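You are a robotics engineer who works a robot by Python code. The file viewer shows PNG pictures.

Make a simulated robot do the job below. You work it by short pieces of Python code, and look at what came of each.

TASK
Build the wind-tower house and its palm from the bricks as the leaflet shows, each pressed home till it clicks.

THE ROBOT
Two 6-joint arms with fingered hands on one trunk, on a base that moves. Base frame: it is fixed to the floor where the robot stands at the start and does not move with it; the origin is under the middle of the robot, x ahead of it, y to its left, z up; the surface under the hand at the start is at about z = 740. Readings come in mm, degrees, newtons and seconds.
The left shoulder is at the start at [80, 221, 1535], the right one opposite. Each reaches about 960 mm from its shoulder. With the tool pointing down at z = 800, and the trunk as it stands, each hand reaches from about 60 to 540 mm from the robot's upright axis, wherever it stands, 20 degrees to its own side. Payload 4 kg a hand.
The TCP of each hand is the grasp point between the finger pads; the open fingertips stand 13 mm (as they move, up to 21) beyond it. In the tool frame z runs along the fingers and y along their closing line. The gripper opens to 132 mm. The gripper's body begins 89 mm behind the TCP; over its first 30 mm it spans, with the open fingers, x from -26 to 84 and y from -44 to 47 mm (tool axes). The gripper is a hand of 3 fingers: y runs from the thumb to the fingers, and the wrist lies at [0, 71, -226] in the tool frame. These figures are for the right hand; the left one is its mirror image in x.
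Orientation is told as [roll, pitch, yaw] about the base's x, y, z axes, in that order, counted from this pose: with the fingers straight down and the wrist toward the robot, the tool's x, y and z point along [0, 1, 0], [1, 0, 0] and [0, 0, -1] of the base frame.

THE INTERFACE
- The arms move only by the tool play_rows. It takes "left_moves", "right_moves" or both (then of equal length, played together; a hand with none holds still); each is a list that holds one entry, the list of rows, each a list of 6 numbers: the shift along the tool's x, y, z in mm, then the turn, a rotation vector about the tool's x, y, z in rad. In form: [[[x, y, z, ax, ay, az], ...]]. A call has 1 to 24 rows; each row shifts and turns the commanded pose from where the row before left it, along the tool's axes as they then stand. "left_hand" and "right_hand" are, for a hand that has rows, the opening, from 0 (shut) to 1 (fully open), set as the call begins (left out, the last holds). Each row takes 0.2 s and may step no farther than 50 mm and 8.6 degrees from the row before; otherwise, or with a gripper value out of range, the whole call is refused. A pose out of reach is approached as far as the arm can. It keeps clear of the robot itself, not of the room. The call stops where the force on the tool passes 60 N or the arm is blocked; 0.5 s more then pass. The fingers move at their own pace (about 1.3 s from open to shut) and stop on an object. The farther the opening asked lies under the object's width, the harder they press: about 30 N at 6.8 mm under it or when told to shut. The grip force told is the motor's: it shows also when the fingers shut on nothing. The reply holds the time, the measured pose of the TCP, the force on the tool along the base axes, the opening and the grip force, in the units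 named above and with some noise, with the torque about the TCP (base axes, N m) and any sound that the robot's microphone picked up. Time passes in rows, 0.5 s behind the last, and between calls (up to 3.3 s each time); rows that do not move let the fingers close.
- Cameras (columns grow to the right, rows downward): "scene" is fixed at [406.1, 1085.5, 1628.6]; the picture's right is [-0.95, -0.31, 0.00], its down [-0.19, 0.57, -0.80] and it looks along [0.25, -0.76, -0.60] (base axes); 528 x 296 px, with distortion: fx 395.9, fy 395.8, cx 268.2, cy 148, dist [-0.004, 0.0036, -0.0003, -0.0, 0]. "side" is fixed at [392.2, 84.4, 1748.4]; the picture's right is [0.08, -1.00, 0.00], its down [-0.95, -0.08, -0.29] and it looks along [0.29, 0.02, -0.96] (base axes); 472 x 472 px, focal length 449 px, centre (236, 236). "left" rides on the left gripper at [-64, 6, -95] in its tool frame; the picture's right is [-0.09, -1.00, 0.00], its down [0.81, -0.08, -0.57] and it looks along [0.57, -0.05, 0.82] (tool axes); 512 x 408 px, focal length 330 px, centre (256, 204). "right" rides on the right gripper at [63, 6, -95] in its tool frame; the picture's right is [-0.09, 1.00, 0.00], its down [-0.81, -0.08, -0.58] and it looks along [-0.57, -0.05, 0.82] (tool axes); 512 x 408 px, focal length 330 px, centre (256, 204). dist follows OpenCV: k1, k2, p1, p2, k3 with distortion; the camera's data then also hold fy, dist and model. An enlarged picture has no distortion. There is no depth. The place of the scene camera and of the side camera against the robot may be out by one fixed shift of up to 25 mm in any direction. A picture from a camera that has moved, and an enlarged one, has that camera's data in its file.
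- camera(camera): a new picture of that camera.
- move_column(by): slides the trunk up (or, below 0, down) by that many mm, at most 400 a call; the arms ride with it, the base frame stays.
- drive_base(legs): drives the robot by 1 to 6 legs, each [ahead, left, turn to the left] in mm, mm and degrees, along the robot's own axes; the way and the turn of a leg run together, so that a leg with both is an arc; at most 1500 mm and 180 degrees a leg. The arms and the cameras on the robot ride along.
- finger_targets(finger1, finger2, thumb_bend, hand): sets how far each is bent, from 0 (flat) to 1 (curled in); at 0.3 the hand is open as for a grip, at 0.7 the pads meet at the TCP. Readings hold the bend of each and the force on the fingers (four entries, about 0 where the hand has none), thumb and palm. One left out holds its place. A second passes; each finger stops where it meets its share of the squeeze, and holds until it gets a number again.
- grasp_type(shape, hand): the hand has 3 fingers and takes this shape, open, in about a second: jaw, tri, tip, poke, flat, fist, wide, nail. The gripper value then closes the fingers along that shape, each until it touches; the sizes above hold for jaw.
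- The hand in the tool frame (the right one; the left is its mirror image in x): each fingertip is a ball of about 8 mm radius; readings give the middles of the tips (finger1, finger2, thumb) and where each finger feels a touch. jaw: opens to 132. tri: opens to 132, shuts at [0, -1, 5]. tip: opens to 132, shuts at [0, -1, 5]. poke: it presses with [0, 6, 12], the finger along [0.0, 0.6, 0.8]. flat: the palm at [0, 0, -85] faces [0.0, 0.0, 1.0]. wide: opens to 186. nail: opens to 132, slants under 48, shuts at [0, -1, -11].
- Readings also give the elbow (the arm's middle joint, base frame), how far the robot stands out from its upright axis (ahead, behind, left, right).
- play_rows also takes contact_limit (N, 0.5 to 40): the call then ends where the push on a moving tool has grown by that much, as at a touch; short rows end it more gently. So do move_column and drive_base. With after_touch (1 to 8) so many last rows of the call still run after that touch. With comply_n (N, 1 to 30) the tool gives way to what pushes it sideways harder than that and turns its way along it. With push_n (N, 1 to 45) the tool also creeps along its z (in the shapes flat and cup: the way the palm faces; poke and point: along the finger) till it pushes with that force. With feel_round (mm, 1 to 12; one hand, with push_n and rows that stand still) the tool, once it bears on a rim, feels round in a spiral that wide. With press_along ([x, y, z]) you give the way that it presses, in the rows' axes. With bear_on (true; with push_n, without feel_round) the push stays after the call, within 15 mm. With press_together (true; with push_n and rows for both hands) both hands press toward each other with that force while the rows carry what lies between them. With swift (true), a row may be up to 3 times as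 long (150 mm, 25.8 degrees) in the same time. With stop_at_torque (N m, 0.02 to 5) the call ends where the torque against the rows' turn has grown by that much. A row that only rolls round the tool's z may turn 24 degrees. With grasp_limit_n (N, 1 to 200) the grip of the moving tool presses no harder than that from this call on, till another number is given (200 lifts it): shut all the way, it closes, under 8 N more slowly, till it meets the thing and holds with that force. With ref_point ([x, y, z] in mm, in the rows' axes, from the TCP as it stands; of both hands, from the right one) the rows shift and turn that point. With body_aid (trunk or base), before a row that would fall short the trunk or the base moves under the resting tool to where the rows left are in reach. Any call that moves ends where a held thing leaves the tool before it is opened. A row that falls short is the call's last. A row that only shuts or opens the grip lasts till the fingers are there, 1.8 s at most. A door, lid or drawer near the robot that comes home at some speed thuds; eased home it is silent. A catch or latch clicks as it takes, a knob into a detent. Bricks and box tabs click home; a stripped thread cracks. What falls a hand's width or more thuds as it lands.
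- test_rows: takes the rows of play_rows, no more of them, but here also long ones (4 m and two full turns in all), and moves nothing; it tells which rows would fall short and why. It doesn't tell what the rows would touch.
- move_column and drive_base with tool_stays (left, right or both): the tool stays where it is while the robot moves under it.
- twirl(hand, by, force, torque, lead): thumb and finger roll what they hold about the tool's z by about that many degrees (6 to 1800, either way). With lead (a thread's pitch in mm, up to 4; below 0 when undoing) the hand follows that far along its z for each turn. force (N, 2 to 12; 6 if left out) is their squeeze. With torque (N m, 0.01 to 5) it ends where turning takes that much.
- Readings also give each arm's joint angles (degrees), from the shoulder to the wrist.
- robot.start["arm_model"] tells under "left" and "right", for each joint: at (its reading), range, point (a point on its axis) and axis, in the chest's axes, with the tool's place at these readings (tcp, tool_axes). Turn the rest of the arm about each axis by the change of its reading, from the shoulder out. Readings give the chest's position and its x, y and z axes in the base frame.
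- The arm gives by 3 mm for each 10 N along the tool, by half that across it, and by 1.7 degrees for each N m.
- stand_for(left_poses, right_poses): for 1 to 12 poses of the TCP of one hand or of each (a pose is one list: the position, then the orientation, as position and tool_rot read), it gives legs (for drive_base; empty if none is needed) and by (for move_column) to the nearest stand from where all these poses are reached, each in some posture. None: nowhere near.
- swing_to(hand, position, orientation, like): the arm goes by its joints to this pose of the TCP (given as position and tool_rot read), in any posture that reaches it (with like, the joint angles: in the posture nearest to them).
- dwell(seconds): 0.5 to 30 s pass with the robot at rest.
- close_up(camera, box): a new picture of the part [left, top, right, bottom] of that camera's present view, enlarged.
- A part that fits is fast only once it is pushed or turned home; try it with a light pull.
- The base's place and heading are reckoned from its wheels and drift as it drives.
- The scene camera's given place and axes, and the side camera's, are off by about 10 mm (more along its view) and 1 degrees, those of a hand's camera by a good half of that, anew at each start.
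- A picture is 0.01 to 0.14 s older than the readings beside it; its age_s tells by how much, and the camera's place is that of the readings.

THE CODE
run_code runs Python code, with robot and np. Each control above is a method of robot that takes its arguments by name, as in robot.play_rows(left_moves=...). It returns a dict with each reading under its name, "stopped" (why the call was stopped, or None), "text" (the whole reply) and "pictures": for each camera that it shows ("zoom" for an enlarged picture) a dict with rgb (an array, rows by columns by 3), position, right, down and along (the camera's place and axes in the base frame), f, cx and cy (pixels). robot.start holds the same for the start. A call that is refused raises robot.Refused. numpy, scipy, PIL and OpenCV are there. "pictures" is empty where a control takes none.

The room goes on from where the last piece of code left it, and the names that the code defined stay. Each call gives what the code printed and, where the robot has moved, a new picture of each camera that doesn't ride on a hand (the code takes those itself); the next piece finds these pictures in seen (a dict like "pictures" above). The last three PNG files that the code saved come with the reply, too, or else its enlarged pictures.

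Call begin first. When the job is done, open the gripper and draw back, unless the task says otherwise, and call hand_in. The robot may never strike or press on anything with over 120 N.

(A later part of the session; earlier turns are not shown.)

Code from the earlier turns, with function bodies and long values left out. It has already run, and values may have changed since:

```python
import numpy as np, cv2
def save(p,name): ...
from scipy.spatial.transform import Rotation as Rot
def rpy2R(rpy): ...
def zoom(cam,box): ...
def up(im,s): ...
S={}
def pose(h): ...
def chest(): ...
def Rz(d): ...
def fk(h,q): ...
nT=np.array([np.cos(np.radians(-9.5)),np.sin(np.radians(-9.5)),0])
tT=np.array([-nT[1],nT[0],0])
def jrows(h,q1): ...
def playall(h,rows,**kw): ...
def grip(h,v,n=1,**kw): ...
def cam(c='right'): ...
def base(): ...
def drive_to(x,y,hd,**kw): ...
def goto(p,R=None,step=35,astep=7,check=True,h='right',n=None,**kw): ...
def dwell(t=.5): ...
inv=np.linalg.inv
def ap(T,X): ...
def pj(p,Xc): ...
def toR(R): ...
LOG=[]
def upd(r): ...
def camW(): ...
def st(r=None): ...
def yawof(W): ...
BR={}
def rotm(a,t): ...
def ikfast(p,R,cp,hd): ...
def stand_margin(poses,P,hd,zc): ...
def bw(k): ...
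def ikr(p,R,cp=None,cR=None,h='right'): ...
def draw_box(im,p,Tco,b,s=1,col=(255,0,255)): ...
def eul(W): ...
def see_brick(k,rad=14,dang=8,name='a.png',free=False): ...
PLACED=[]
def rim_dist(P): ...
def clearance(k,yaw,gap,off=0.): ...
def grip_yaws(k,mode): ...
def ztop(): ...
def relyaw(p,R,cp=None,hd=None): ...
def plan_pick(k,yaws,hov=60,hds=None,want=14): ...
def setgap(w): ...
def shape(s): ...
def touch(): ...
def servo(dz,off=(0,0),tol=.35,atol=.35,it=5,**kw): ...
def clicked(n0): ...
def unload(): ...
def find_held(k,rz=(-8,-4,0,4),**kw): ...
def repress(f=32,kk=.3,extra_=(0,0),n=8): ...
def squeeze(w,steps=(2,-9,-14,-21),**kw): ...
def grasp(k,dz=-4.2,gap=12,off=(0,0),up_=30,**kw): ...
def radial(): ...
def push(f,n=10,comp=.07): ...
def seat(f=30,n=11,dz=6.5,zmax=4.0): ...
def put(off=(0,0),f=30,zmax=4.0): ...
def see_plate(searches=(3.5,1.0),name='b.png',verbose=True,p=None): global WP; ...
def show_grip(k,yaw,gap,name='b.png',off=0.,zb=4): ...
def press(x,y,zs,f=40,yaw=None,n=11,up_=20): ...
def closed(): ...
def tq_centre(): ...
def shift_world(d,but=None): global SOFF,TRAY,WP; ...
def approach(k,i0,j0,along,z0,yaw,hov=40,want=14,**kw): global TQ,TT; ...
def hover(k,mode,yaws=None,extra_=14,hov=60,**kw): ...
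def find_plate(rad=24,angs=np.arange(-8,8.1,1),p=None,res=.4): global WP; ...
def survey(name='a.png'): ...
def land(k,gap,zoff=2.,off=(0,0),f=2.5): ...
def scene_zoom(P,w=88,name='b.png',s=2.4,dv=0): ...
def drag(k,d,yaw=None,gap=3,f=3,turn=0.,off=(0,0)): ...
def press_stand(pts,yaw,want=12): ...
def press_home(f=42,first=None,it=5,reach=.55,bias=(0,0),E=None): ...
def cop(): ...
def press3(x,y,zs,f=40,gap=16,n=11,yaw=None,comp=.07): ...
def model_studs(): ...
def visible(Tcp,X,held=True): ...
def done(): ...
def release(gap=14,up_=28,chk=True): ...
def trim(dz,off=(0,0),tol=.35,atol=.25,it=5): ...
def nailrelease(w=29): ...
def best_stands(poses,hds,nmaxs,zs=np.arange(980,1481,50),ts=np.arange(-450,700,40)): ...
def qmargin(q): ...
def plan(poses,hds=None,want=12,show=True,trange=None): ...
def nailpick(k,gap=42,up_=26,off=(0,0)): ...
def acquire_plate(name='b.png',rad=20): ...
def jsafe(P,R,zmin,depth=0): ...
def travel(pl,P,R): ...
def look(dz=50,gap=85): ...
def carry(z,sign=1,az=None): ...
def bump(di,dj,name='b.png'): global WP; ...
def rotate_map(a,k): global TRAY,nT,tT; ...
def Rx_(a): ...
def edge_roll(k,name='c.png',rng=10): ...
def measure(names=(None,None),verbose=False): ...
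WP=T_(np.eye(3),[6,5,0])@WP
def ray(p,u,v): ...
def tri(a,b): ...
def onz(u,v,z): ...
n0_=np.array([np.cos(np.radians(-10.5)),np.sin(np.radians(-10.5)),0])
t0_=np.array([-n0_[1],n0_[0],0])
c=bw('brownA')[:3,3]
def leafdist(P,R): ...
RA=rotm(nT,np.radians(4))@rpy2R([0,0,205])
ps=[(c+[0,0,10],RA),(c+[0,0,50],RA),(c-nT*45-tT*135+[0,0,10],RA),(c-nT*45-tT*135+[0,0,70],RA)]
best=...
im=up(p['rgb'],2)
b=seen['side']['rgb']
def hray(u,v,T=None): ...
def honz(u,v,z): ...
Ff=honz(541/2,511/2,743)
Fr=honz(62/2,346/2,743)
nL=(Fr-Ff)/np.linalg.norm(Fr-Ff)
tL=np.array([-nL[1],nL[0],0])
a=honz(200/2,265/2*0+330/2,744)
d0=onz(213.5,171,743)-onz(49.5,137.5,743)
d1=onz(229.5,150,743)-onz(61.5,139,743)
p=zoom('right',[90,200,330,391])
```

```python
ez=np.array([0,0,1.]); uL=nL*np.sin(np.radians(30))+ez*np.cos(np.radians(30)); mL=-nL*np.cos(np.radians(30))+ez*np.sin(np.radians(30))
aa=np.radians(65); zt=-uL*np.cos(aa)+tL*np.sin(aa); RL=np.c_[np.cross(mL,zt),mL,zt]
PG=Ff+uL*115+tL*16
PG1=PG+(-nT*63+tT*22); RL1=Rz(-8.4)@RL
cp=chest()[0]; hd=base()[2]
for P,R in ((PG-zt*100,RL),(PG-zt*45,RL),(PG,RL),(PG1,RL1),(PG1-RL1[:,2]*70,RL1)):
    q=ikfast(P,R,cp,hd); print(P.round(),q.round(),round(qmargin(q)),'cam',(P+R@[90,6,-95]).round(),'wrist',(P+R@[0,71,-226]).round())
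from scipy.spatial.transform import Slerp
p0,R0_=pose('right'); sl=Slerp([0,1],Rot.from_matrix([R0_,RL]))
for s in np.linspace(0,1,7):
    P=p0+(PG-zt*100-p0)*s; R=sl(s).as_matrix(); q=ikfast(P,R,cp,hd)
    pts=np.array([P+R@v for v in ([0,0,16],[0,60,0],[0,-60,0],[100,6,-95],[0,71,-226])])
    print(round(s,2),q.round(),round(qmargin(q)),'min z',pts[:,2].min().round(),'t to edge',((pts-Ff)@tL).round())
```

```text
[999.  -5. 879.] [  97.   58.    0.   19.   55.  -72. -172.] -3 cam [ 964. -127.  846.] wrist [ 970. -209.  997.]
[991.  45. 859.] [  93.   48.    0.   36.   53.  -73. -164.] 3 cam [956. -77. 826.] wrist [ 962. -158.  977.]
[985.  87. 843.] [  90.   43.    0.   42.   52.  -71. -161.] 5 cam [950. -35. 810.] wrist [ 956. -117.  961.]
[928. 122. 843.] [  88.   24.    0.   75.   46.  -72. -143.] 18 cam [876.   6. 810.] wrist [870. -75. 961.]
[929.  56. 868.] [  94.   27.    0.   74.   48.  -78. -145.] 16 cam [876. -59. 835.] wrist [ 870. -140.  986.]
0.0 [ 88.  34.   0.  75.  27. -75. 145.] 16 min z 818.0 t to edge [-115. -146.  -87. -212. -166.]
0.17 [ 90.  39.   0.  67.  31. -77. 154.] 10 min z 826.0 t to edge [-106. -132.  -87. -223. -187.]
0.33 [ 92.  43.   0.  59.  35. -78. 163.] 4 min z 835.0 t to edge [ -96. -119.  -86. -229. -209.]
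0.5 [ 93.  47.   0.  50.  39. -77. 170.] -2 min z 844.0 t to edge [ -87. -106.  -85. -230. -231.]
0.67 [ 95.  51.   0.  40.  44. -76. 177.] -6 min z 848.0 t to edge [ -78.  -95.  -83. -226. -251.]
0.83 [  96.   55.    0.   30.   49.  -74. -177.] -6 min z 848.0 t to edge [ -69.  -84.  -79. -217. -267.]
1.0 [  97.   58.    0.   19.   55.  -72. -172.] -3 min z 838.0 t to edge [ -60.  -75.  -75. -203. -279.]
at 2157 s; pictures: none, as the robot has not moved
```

```python
res=[]
for adeg in (45,55,65):
  for up_ in (85,110):
    aa=np.radians(adeg); zt=-uL*np.cos(aa)+tL*np.sin(aa); RL=np.c_[np.cross(mL,zt),mL,zt]
    PG=Ff+uL*up_+tL*15; PG1=PG+(-nT*63+tT*22); RL1=Rz(-8.4)@RL
    ps=[(PG-zt*65,RL),(PG,RL),(PG1,RL1),(PG1-RL1[:,2]*65,RL1)]
    out=[]
    for t in range(-300,260,20):
        for zc in range(1150,1460,30):
            cp=np.r_[(110*nT+t*tT)[:2],zc]; qs=[ikfast(P,R,cp,hd) for P,R in ps]
            if any(q is None for q in qs) or len(set(np.sign(q[6]) for q in qs))>1: continue
            out.append((round(min(qmargin(q) for q in qs),1),t,zc,int(np.sign(qs[0][6]))))
    out.sort(reverse=True); print(adeg,up_,out[:2],[o for o in out if o[3]>0][:1], 'cam z',(PG+RL@[100,6,-95])[2].round(),'cam t',((PG+RL@[100,6,-95]-Ff)@tL).round())
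print(base()[:2]@nT[:2],base()[:2]@tT[:2],chest()[0])
```

```text
45 85 [(np.float64(14.4), -120, 1150, -1), (np.float64(13.9), -100, 1150, -1)] [] cam z 817.0 cam t -123.0
45 110 [(np.float64(13.0), -80, 1150, -1), (np.float64(12.9), -100, 1150, -1)] [] cam z 838.0 cam t -123.0
55 85 [(np.float64(17.5), -140, 1150, -1), (np.float64(17.0), -120, 1150, -1)] [] cam z 796.0 cam t -120.0
55 110 [(np.float64(16.7), -120, 1150, -1), (np.float64(16.4), -100, 1150, -1)] [] cam z 818.0 cam t -120.0
65 85 [(np.float64(20.1), -160, 1150, -1), (np.float64(19.6), -140, 1150, -1)] [] cam z 776.0 cam t -113.0
65 110 [(np.float64(19.7), -140, 1150, -1), (np.float64(19.4), -120, 1150, -1)] [] cam z 798.0 cam t -113.0
110.6189730954854 33.74215155114266 [ 116.9   11.4 1271.3]
at 2157 s; pictures: none, as the robot has not moved
```

```python
shift_world(bw('brownA')[:3,3]-c,'brownA')
LEAF=dict(F=Ff.copy(),n=nL.copy())
KEY=np.array([[0,50,0,16],[0,-50,0,16],[0,0,5,14],[0,50,-45,22],[0,-50,-45,22],[0,0,-110,48],[0,30,-170,48],[0,71,-226,68],[85,6,-100,25]],float)
def hit(P,R):
    X=P+KEY[:,:3]@R.T; n=LEAF['n']; t=np.array([-n[1],n[0],0]); u=n*.5+ez*.866; D=X-LEAF['F']
    C=LEAF['F']+np.outer(np.clip(D@t,0,423),t)+np.outer(np.clip(D@u,0,305),u); d1=(np.linalg.norm(X-C,axis=1)-KEY[:,3]).min()
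    Y=ap(inv(WP),X); d2=1e9
    for q in PLACED[-9:]:
        lo=np.array([16*q['i0'],16*q['j0'],0]); hi=np.array([16*(q['i0']+q['ni']),16*(q['j0']+q['nj']),q['z0']+q['h']]); d2=min(d2,(np.linalg.norm(Y-np.clip(Y,lo,hi),axis=1)-KEY[:,3]).min())
    return d1,d2
def jgoto(p,R,zmin=None,fine=True):
    R=toR(R); q,e=ikr(p,R)
    if e>1: raise Exception(f'no ik {e} {q}')
    q0=np.array(S['right_joint angles'])
    path=[fk('right',q0+(q-q0)*s)[:2] for s in np.linspace(0,1,25)]; zs=[a[0][2] for a in path]
    if zmin is None: zmin=min(zs[0],zs[-1])-25
    if min(zs)<zmin: raise Exception(f'path sinks to {min(zs)}')
    cl=np.array([hit(*a) for a in path]); lim=np.minimum(np.minimum(cl[0],cl[-1])-5,[35,20])
    if (cl.min(0)<lim).any(): raise Exception(f'swing too near leaflet/house {cl.min(0).round()}')
    r=playall('right',jrows('right',q))
    if fine and not r['stopped']: r=goto(p,R,check=False)
    return r
aa=np.radians(65); zt=-uL*np.cos(aa)+tL*np.sin(aa); RL=np.c_[np.cross(mL,zt),mL,zt]; PG=Ff+uL*110+tL*15
goto(pose('right')[0]-nT*40-tT*30+[0,0,70],step=20)
carry(990,-1,az=-30-base()[2]); st(); carry(990,1); st()
Pb=110*nT-140*tT; drive_to(Pb[0],Pb[1],hd); upd(robot.move_column(by=float(1200-chest()[0][2]))); st()
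setgap(40)
r=jsafe(PG-zt*105,RL,860); st(r); print(S['right_joint angles'],S['right_elbow'],hit(*pose('right')))
p=cam(); im=up(p['rgb'],2)
for s in range(0,300,10): cv2.circle(im,tuple((pj(p,ap(inv(camW()),Ff+uL*s))*2).astype(int)),2,(255,0,0),-1)
save(im,'b.png')
```

```text
pos [814.4, -151.8, 985.8] [-0.2, 0.1, -177.0] F [-0.7, -0.5, -0.2] T [0.01, 0.0, -0.01] w 87.0 gf 0.1 
pos [818.1, -146.3, 989.3] [0.0, 0.3, 133.5] F [0.0, 0.1, 0.3] T [0.02, 0.0, 0.0] w 87.0 gf 0.2 
pos [780.3, -318.0, 919.9] [0.1, 0.3, 133.4] F [0.4, -1.8, 0.9] T [-0.02, 0.02, 0.04] w 87.0 gf 0.1 
Traceback (most recent call last):
  File "code134", line 9, in jsafe
    jsafe(pm,Rm,zmin,depth+1); r=jsafe(P,R,zmin,depth+1)
                                 ~~~~~^^^^^^^^^^^^^^^^^^
  File "code134", line 9, in jsafe
    jsafe(pm,Rm,zmin,depth+1); r=jsafe(P,R,zmin,depth+1)
                                 ~~~~~^^^^^^^^^^^^^^^^^^
  File "code134", line 6, in jsafe
    if min(zs)>=zmin or depth>=2: return jgoto(P,R,zmin=zmin,fine=(depth==0))
                                         ~~~~~^^^^^^^^^^^^^^^^^^^^^^^^^^^^^^^
  File "code197", line 17, in jgoto
    if min(zs)<zmin: raise Exception(f'path sinks to {min(zs)}')
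                     ^^^^^^^^^^^^^^^^^^^^^^^^^^^^^^^^^^^^^^^^^^^
Exception: path sinks to 847.0661815097417
at 2195 s; pictures: scene, side
```

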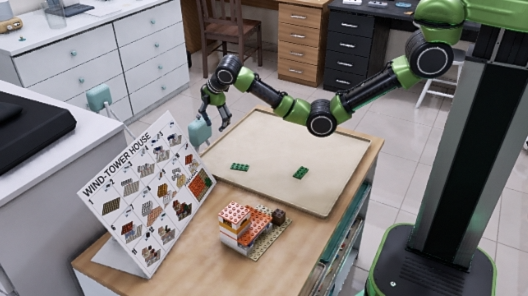

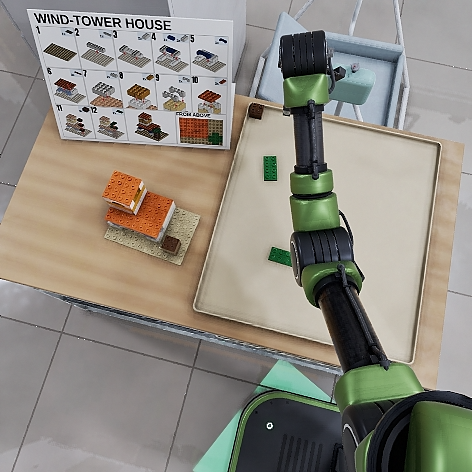

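```python
st()
def line_ok(P1,R1,n=10,show=True):
    p0,R0_=pose('right'); sl=Slerp([0,1],Rot.from_matrix([R0_,R1])); cp=chest()[0]; hd=base()[2]; o=[]
    for s in np.linspace(0,1,n):
        P=p0+(P1-p0)*s; R=sl(s).as_matrix(); q=ikfast(P,R,cp,hd); X=P+KEY[:,:3]@R.T
        o.append([qmargin(q),0 if q is None else q[6],*hit(P,R),(X[:,2]-KEY[:,3]).min()])
    o=np.array(o)
    if show: print('margin %.0f q7 %.0f..%.0f leaflet %.0f house %.0f lowest z %.0f'%(o[:,0].min(),o[:,1].min(),o[:,1].max(),o[:,2].min(),o[:,3].min(),o[:,4].min()))
    return o
o=line_ok(PG-zt*90,RL)
if o[:,0].min()>3 and o[:,2].min()>30 and o[:,4].min()>790:
    r=goto(PG-zt*90,RL,step=15,astep=5); dwell(); st(r); print(S['right_elbow'])
    p=cam(); im=up(p['rgb'],2)
    for s in range(0,300,10): cv2.circle(im,tuple((pj(p,ap(inv(camW()),Ff+uL*s))*2).astype(int)),2,(255,0,0),-1)
    save(im,'b.png')
```

```text
pos [973.9, -73.3, 885.8] [0.2, -0.2, 168.0] F [0.2, -0.8, 0.5] T [-0.02, -0.02, -0.03] w 40.6 gf 0.1 
margin 3 q7 -163..-146 leaflet 48 house 282 lowest z 819
pos [995.2, 1.5, 872.8] [-65.1, -29.8, 175.6] F [-0.5, 0.4, -0.3] T [0.0, 0.01, 0.0] w 40.6 gf 0.1 None
[621.4, -168.2, 990.4]
at 2199 s; pictures: scene, side, b.png
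```

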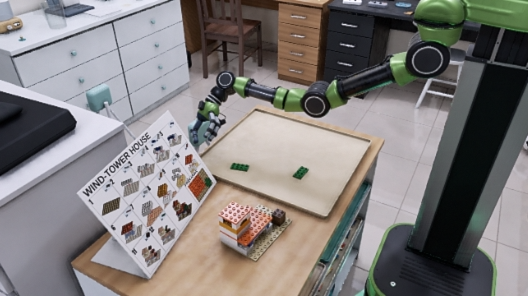

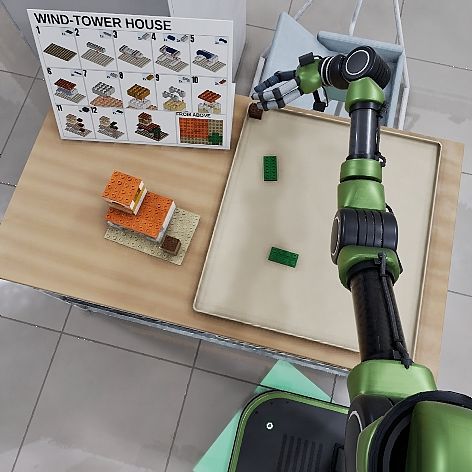

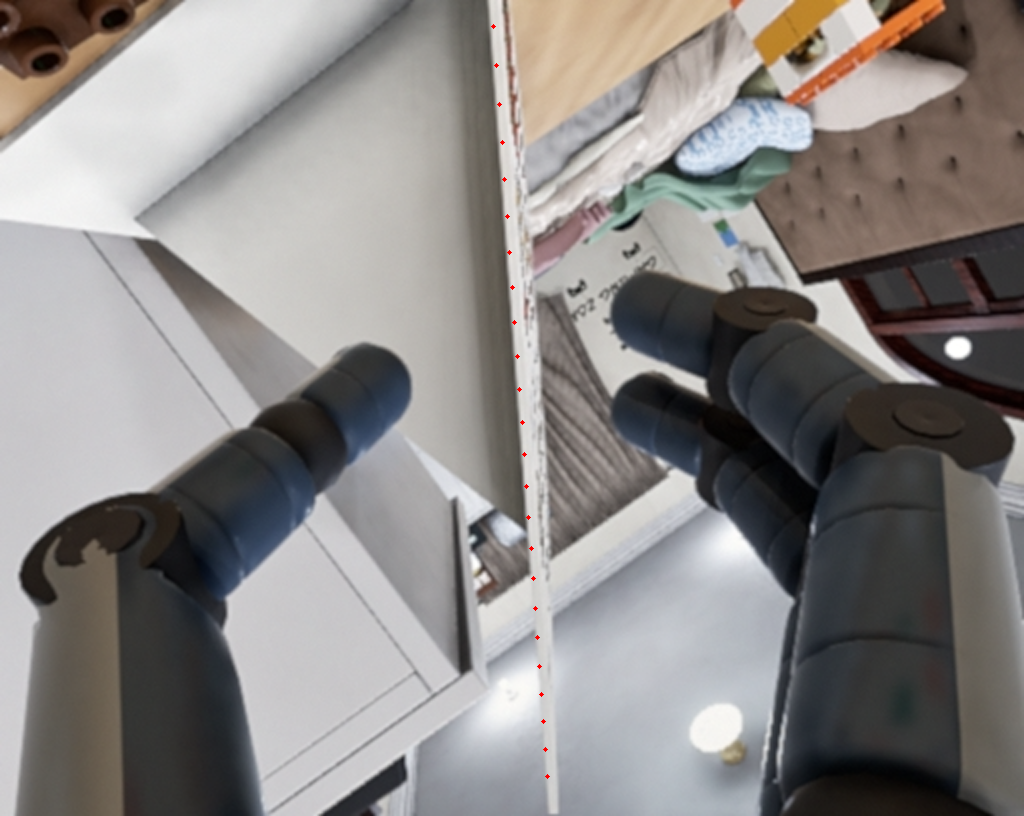

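```python
PG=PG+mL*1.2+tL*4
r=goto(PG-zt*35,RL,step=10,contact_limit=3); st(r)
if not r['stopped']: r=goto(PG,RL,step=5,contact_limit=2); st(r)
p=cam(); im=up(p['rgb'],2)
for s in range(0,300,10): cv2.circle(im,tuple((pj(p,ap(inv(camW()),Ff+uL*s))*2).astype(int)),2,(255,0,0),-1)
save(im,'b.png')
p=robot.close_up(camera='side',box=[185,60,305,180])['pictures']['zoom']; save(up(p['rgb'],2),'c.png')
```

```text
pos [985.3, 57.3, 851.9] [-65.1, -29.8, 175.6] F [-0.1, 0.5, 0.1] T [0.0, 0.02, 0.0] w 40.6 gf 0.1 None
pos [982.0, 91.3, 838.3] [-64.9, -29.9, 176.1] F [0.2, -0.5, -0.7] T [-0.04, 0.01, 0.02] w 40.6 gf 0.0 None
at 2204 s; pictures: scene, side, b.png, c.png
```

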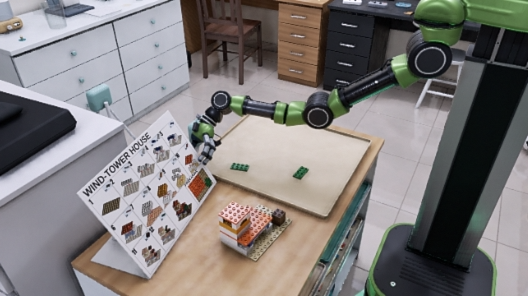

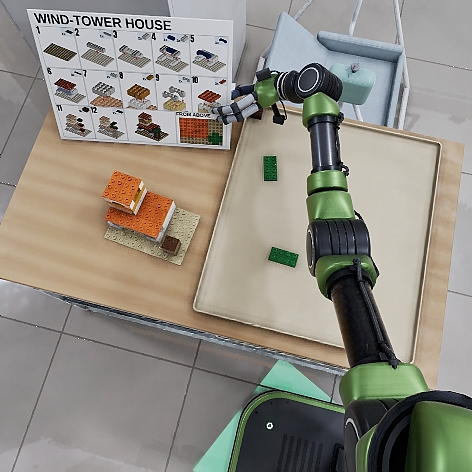

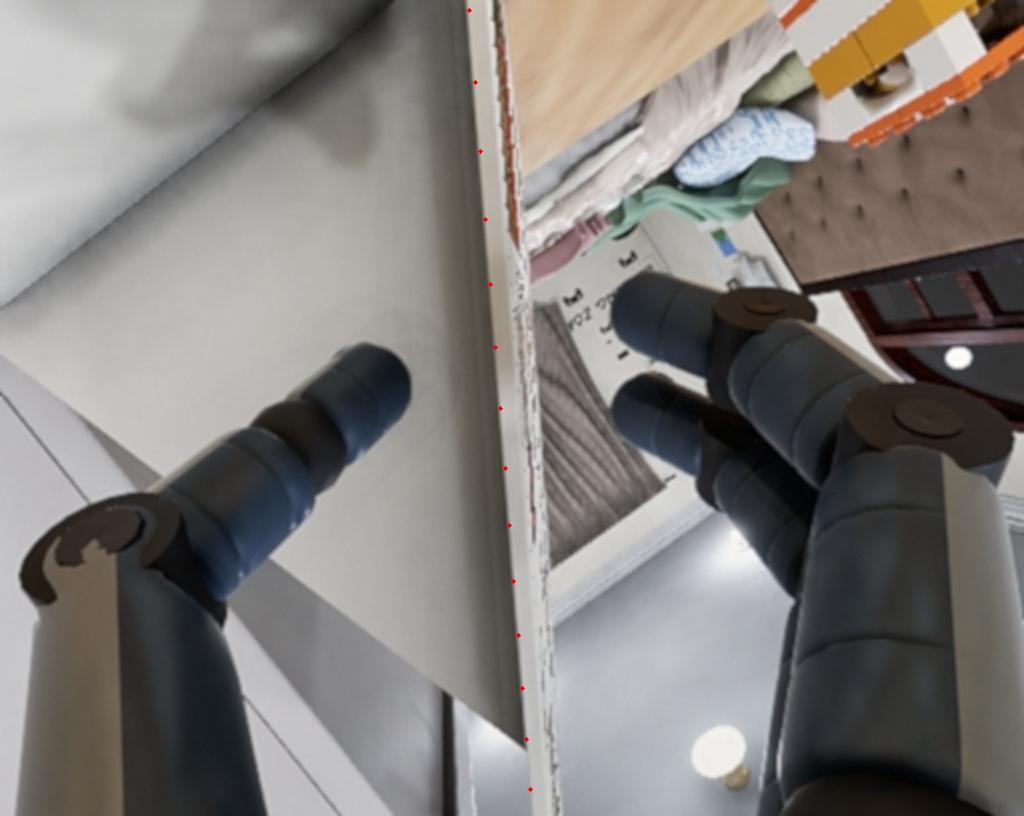

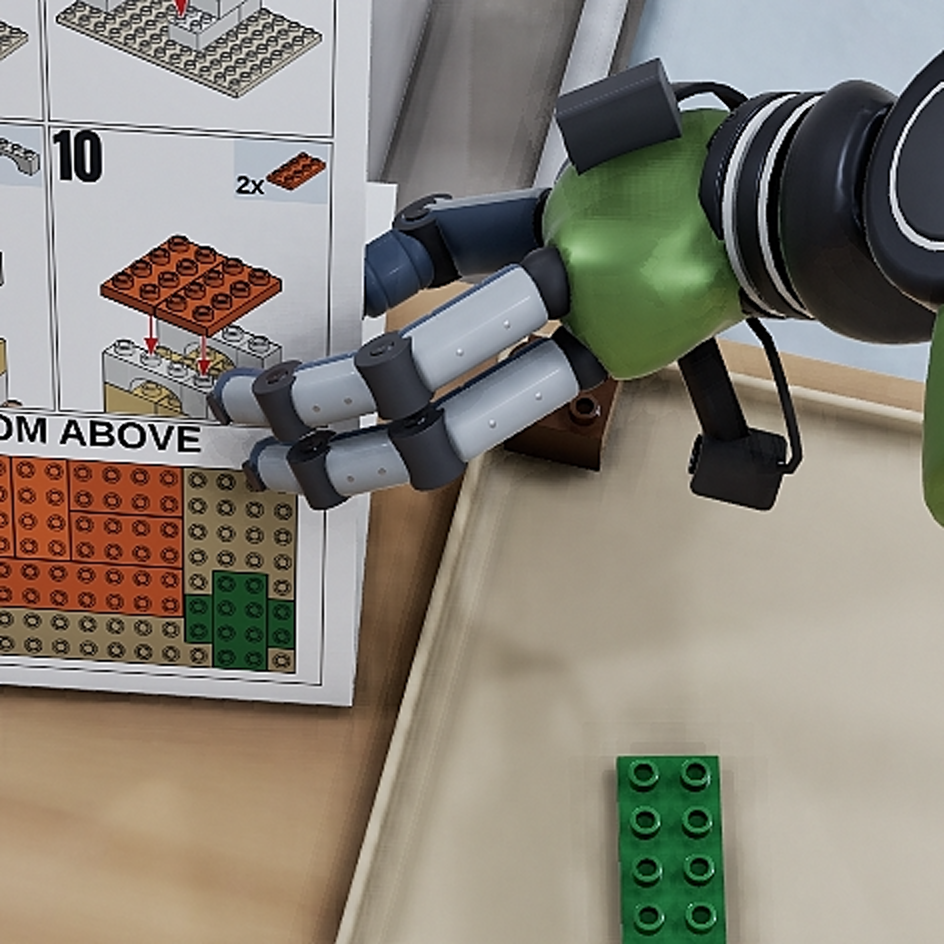

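```python
r=grip('right',12/131.5,3); r=grip('right',0,6,grasp_limit_n=15); st(r); print(S['right_finger forces'])
P0,R0g=pose('right')
ang=-8.4; BR0=Ff.copy(); BR1=Ff-nT*65+tT*23
def leafpose(s):
    Rr=Rz(ang*s); return BR0+(BR1-BR0)*s+tT*5*np.sin(np.pi*s)+Rr@(P0-BR0),Rr@R0g
r=goto(*leafpose(.5),step=3,astep=1,contact_limit=8); st(r); print(S['right_finger forces'])
p=robot.camera(camera='side')['pictures']['side']
a=robot.start['pictures']['side']['rgb']; save(up((a[0:280,10:290]*.5+p['rgb'][0:280,10:290]*.5).astype(np.uint8),4),'a.png')
```

```text
pos [981.5, 91.3, 838.0] [-64.9, -29.9, 176.1] F [0.3, 0.9, 0.1] T [-0.01, 0.0, 0.04] w 1.2 gf 15.0 None
[6.5, 5.7, 0.0, 0.1, 12.9, 0.1]
pos [953.8, 107.9, 838.1] [-64.8, -30.0, 172.0] F [-1.6, -0.6, -0.3] T [0.01, 0.02, -0.02] w 1.3 gf 15.7 None
[6.7, 5.8, 0.0, 0.0, 13.2, 0.0]
at 2211 s; pictures: scene, side, a.png
```

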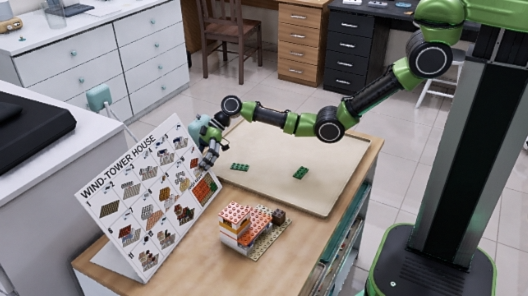

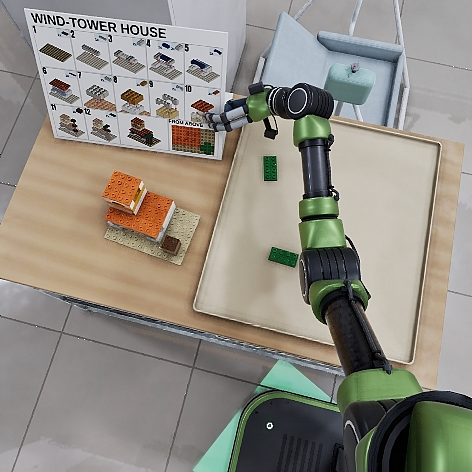

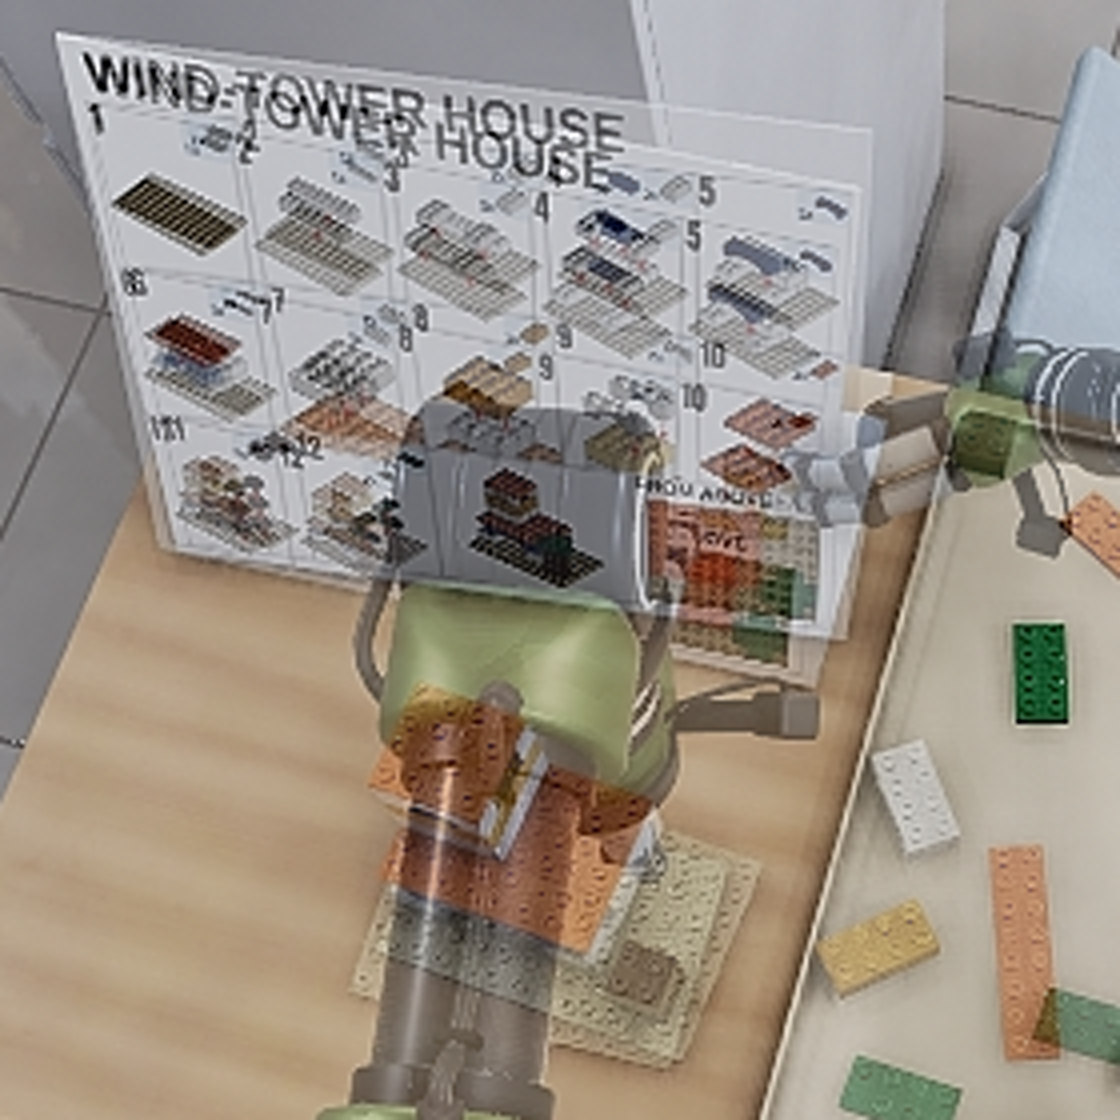

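```python
r=goto(*leafpose(1.0),step=3,astep=1,contact_limit=8); st(r)
p=robot.camera(camera='side')['pictures']['side']
save(up((a[0:280,10:290]*.5+p['rgb'][0:280,10:290]*.5).astype(np.uint8),4),'a.png')
```

```text
pos [926.6, 121.0, 839.4] [-64.8, -30.3, 167.6] F [-0.6, 0.5, 0.0] T [-0.01, 0.06, 0.02] w 1.8 gf 14.2 None
at 2214 s; pictures: scene, side, a.png
```

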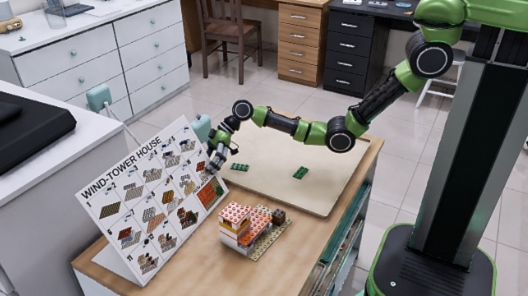

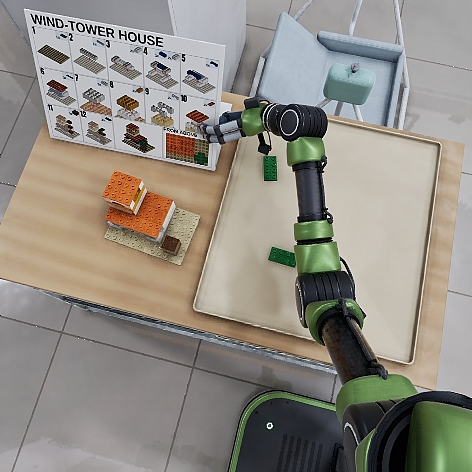

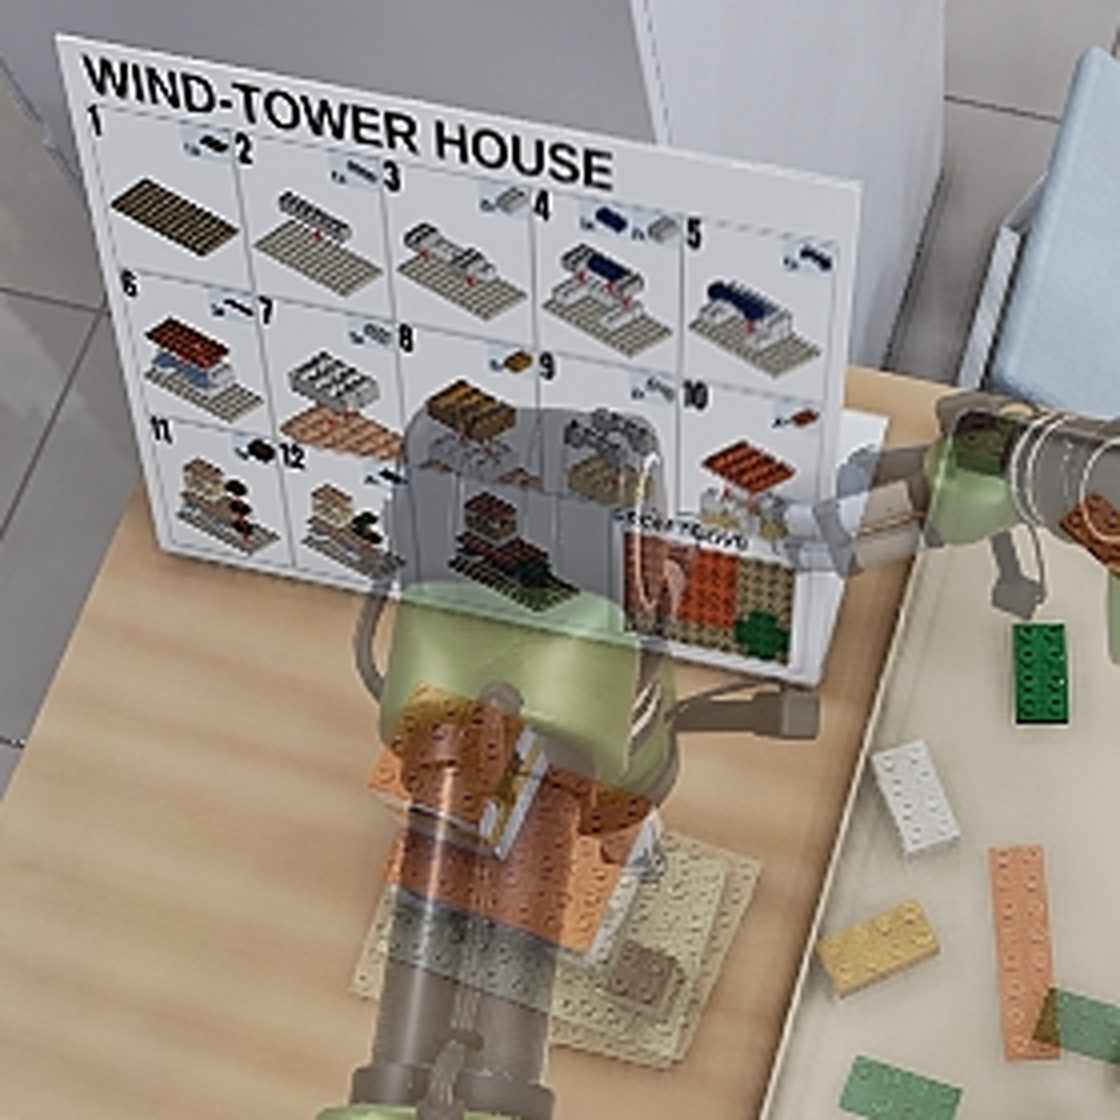

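```python
r=grip('right',40/131.5,4,grasp_limit_n=200); st(r)
P,R=pose('right'); r=goto(P-R[:,2]*95,R,step=10); st(r)
LEAF.update(F=BR1+tT*(-3),n=Rz(ang)@nL)
c=bw('brownA')[:3,3]
for yw,lean in ((168,13),(160,13),(160,17),(150,17)):
    RA=rotm(nT,np.radians(lean))@rpy2R([0,0,yw]); o=RA@[12,9.5,5]; o[2]=0
    print(yw,lean,[(round(qmargin(ikfast(P_,RA,chest()[0],base()[2]))),round(hit(P_,RA)[0])) for P_ in (c-o+[0,0,10],c-o+[0,0,40],c-o-nT*45-tT*130+[0,0,10],c-nT*45-tT*130+[0,0,55])])
```

```text
pos [926.5, 121.2, 839.5] [-64.8, -30.3, 167.5] F [-0.3, -0.4, 0.6] T [0.0, 0.03, 0.01] w 41.5 gf 0.1 None
pos [927.3, 32.2, 873.8] [-64.8, -30.3, 167.5] F [-0.7, -0.1, -0.3] T [-0.01, 0.05, 0.02] w 41.5 gf 0.0 None
168 13 [(12, 40), (11, 44), (4, 166), (3, 171)]
160 13 [(15, 31), (17, 36), (10, 167), (9, 171)]
160 17 [(16, 47), (18, 51), (10, 174), (9, 174)]
150 17 [(14, 37), (17, 41), (17, 169), (16, 166)]
at 2218 s; pictures: scene, side
```

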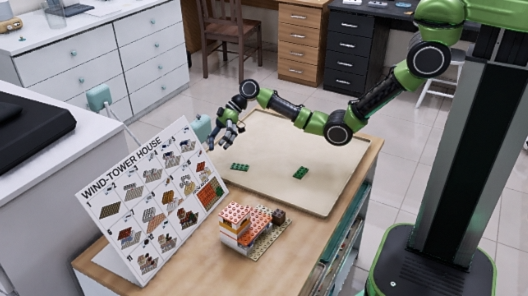

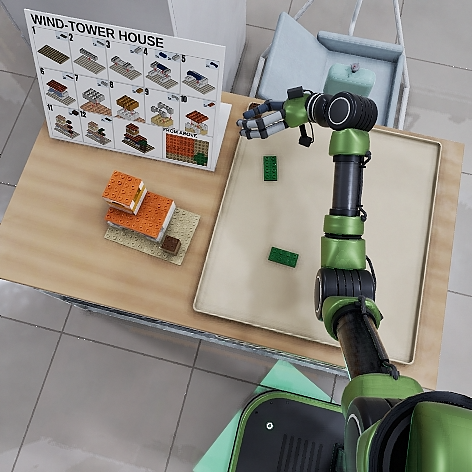

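```python
RA=rotm(nT,np.radians(17))@rpy2R([0,0,160]); oA=RA@[12,9.5,5]; oA[2]=0
P1=c-tT*35+[0,0,60]; o=line_ok(P1,RA)
if o[:,0].min()>3 and o[:,2].min()>30 and o[:,4].min()>785:
    r=goto(P1,RA,step=15,astep=5); setgap(70); dwell(); st(r)
    see_brick('brownA',rad=18,dang=6); print((bw('brownA')[:3,3]-c).round(1))
```

```text
margin 15 q7 -147..-127 leaflet 43 house 219 lowest z 810
pos [1018.9, -25.8, 828.5] [-16.9, -2.1, 160.2] F [-0.2, 0.0, 0.7] T [0.01, -0.02, 0.01] w 68.6 gf 0.0 None
brownA seen [1027.2    4.8  767.8] [ 0.06 -0.05 75.36] n 4 rms 0.054 score 0.64
[-0.4 -2.6 -1. ]
at 2223 s; pictures: scene, side, a.png
```

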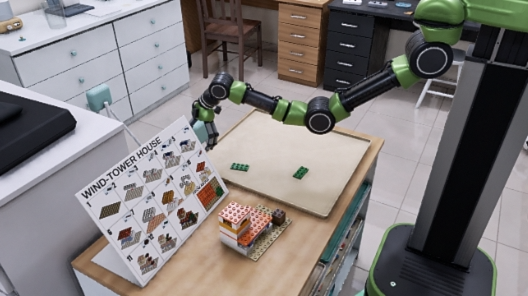

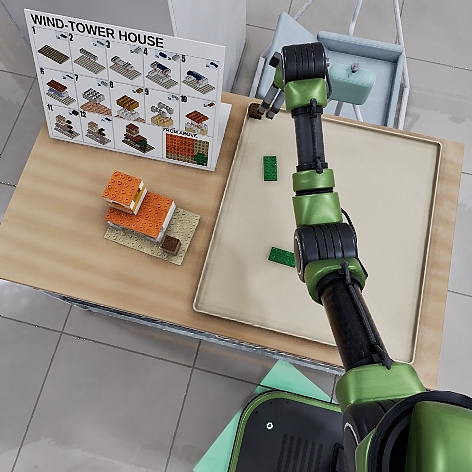

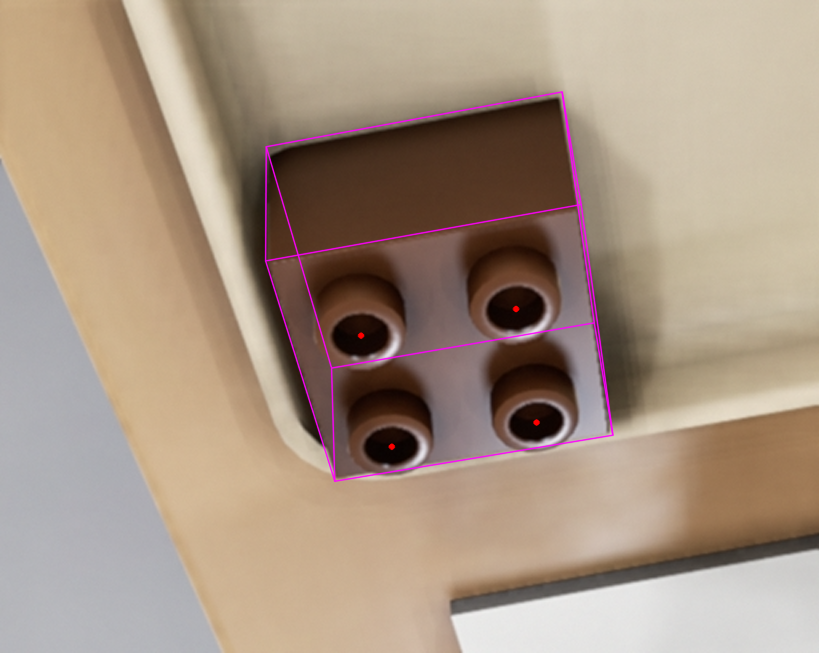

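```python
try: drag('brownA',(-nT*55-tT*125)[:2],yaw=RA,off=-oA[:2])
except Exception as e: print('ex',e)
see_brick('brownA',rad=30,dang=45)
print([(round(yy),clearance('brownA',yy,44)) for yy in yawof(bw('brownA'))+np.array([0,90,180,270])])
```

```text
pos [1042.1, 10.2, 782.3] [-17.0, -2.1, 160.2] F [-0.1, -0.1, 1.8] T [0.0, 0.03, 0.0] w 3.1 gf 0.1 stopped in row 11 (right hand): the force on the tool changed by as much as was asked; the commanded pose now lies on the row's line, as far along as the tool got
pos [992.1, -57.0, 783.5] [-17.0, -2.1, 160.3] F [0.8, 2.3, 7.5] T [-0.03, 0.07, -0.01] w 2.9 gf 0.0 None
pos [962.7, -97.5, 781.8] [-17.1, -1.9, 160.2] F [2.2, 1.7, 7.8] T [-0.02, 0.05, -0.02] w 2.4 gf 0.1 None
brownA seen [ 946.5 -100.6  767.3] [-0.04  0.01 80.96] n 4 rms 0.020 score 0.62
brownA seen [ 946.4 -100.6  767.4] [-0.03  0.02 81.01] n 4 rms 0.019 score 0.57
[(81, (30.947367359583524, 'grA')), (171, (30.568917252782725, 'grA')), (261, (42.03882571961467, 'grA')), (351, (36.644396006168805, 'rim'))]
at 2241 s; pictures: scene, side, a.png
```

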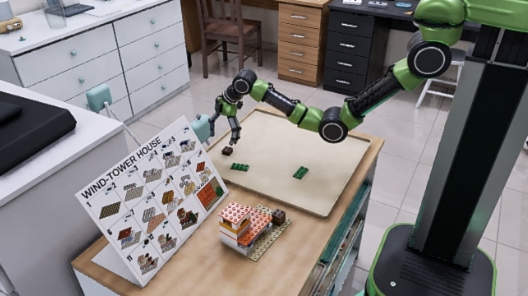

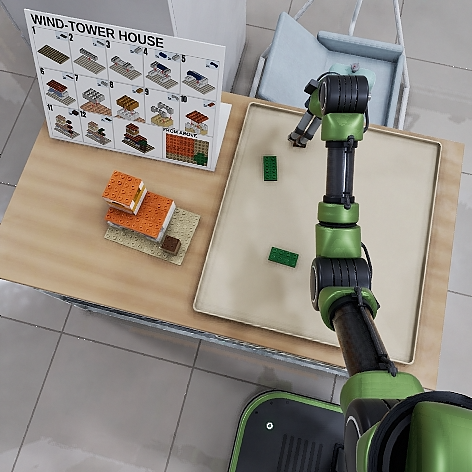

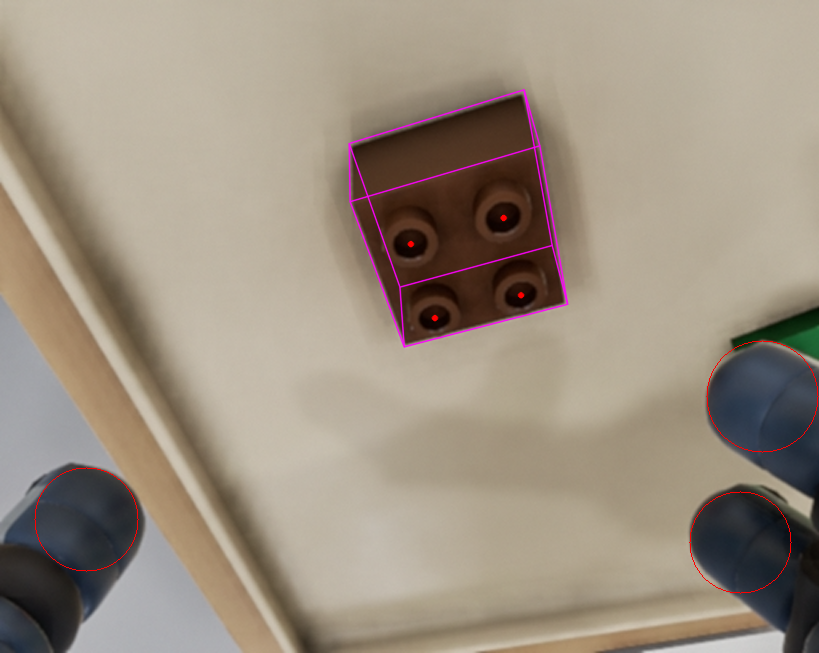

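```python
goto(pose('right')[0]-nT*30+[0,0,40],160,step=15)
y=hover('brownA','across',yaws=[171]); print(y,clearance('brownA',y,44),hit(*pose('right')))
grasp('brownA',dz=-4.5,gap=12,steps=(2,-7,-12,-18))
```

```text
yaw 171 margin 13.9 n 119 t -330 hd 76.3 zc 1230
pos [947.8, -102.8, 828.8] [0.1, 0.1, 170.9] F [0.4, -0.5, -0.1] T [0.02, -0.03, 0.03] w 86.1 gf 0.0 
brownA seen [ 946.9 -103.2  769.6] [ 0.02  0.   81.03] n 4 rms 0.016 score 0.71
drift [ 0.4 -2.6  2.3] SOFF [-19.5 -82.6   0. ]
171 (30.563894875865913, 'grA') (np.float64(140.47191566934052), np.float64(334.36708199835397))
brownA seen [ 946.1 -102.1  767.8] [ 0.01 -0.03 81.04] n 4 rms 0.029 score 0.72
brownA seen [ 946.  -102.3  767.5] [ 0.06 -0.03 81.09] n 4 rms 0.025 score 0.70
brownA seen [ 947.4 -102.4  768.8] [ 0.07 -0.07 81.09] n 4 rms 0.031 score 0.68
before closing [ 0.3 -0.2 -3.2]
  ask 34 w 35.8 gf 0.0 Fz -0.2 [[11.9, 25.3, 4.9], [-12.1, 25.1, 5.1], [-0.2, -27.1, 3.8]]
  ask 25 w 29.3 gf 19.0 Fz 0.3 [[11.5, 21.8, 4.1], [-11.8, 22.3, 4.8], [0.8, -21.0, 2.9]]
  ask 20 w 29.2 gf 29.8 Fz -0.1 [[11.5, 21.8, 4.1], [-11.8, 22.3, 4.8], [-0.2, -20.2, 2.6]]
  ask 14 w 29.2 gf 29.9 Fz 0.2 [[11.5, 21.8, 4.1], [-11.8, 22.3, 4.8], [-0.2, -20.8, 2.9]]
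brownA held: in tool [-0.23  1.44 -5.08] world [ 943.9 -102.2  768.8] [-2.3  -0.53 81.2 ] n 4 rms 0.012 sd [0.07 0.01 0.1  0.13 0.13 0.06]
pos [946.8, -102.6, 794.5] [0.0, 0.1, 171.0] F [-0.1, 0.4, -0.2] T [0.0, -0.03, 0.03] w 29.2 gf 30.0 None
brownA held: in tool [-0.26  1.45 -5.05] world [ 945.4 -102.1  799.5] [-2.4  -0.64 81.26] n 4 rms 0.015 sd [0.07 0.01 0.1  0.13 0.13 0.06]
at 2269 s; pictures: scene, side, a.png
```

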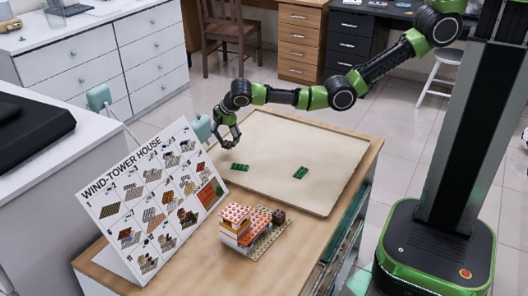

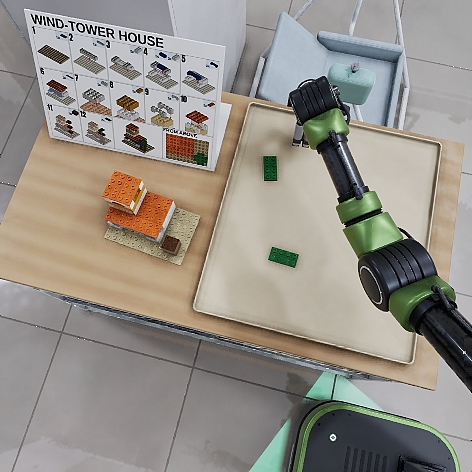

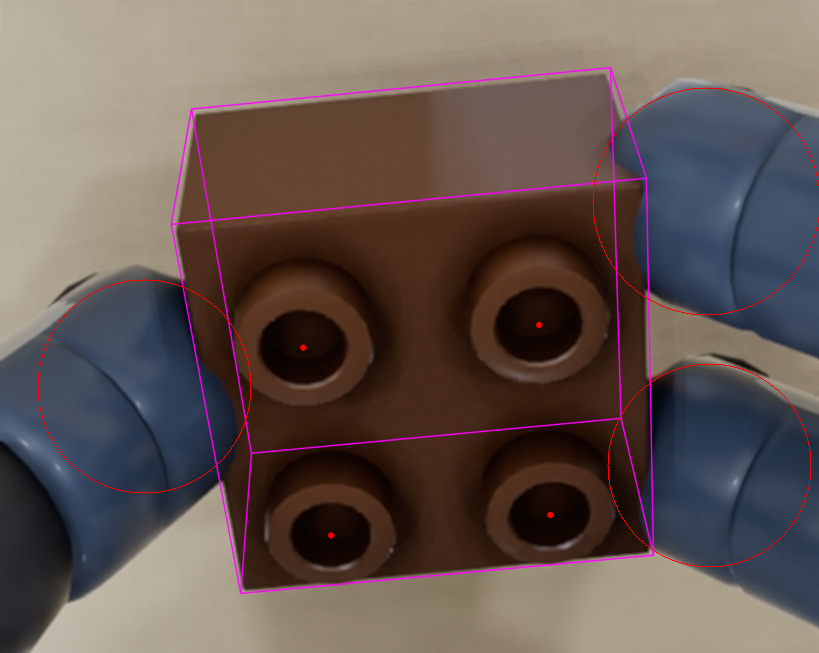

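```python
_sw=shift_world
def shift_world(d,but=None):
    LEAF['F']=LEAF['F']+np.r_[d[:2],0]; _sw(d,but)
P,R=pose('right'); P1=P-nT*170+[0,0,100]; o=line_ok(P1,rpy2R([0,0,160]))
if o[:,0].min()>1: goto(P1,160,step=20)
approach('brownA',9,1,'i',38.4,yawof(WP)+270,hov=45)
measure()
```

```text
margin 12 q7 -146..-140 leaflet 141 house 235 lowest z 776
plan margin 14.8 n 118 t -333 hd 76.2 zc 1229 | now n 118 t -333 zc 1229
pos [667.7, 187.7, 848.0] [0.6, -2.1, 159.7] F [0.2, -0.6, 0.6] T [-0.02, 0.0, 0.04] w 29.0 gf 29.9 None
brownA held: in tool [-0.47  0.7  -4.88] world [667.4 188.4 852.9] [ 0.4  -0.04 69.99] n 4 rms 0.021 sd [0.07 0.01 0.1  0.13 0.13 0.06]
find_plate 0.44868442 (np.float64(0.0), np.float64(-11.600000000000001), np.float64(5.2))
plate [697.7 361.7 751. ] [  -0.16    0.03 -110.17] n 43 / 51 rms 0.094 sd [0.02 0.02 0.03 0.02 0.02 0.01]
plate shift [8.9 8.8 0.5]
err ijz [12.97 -1.   44.52] rot [-0.27  0.06  0.17] | n 4 42 rms 0.03 0.10 inhand [-0.5  0.7 -4.9]
at 2279 s; pictures: scene, side, b.png
```

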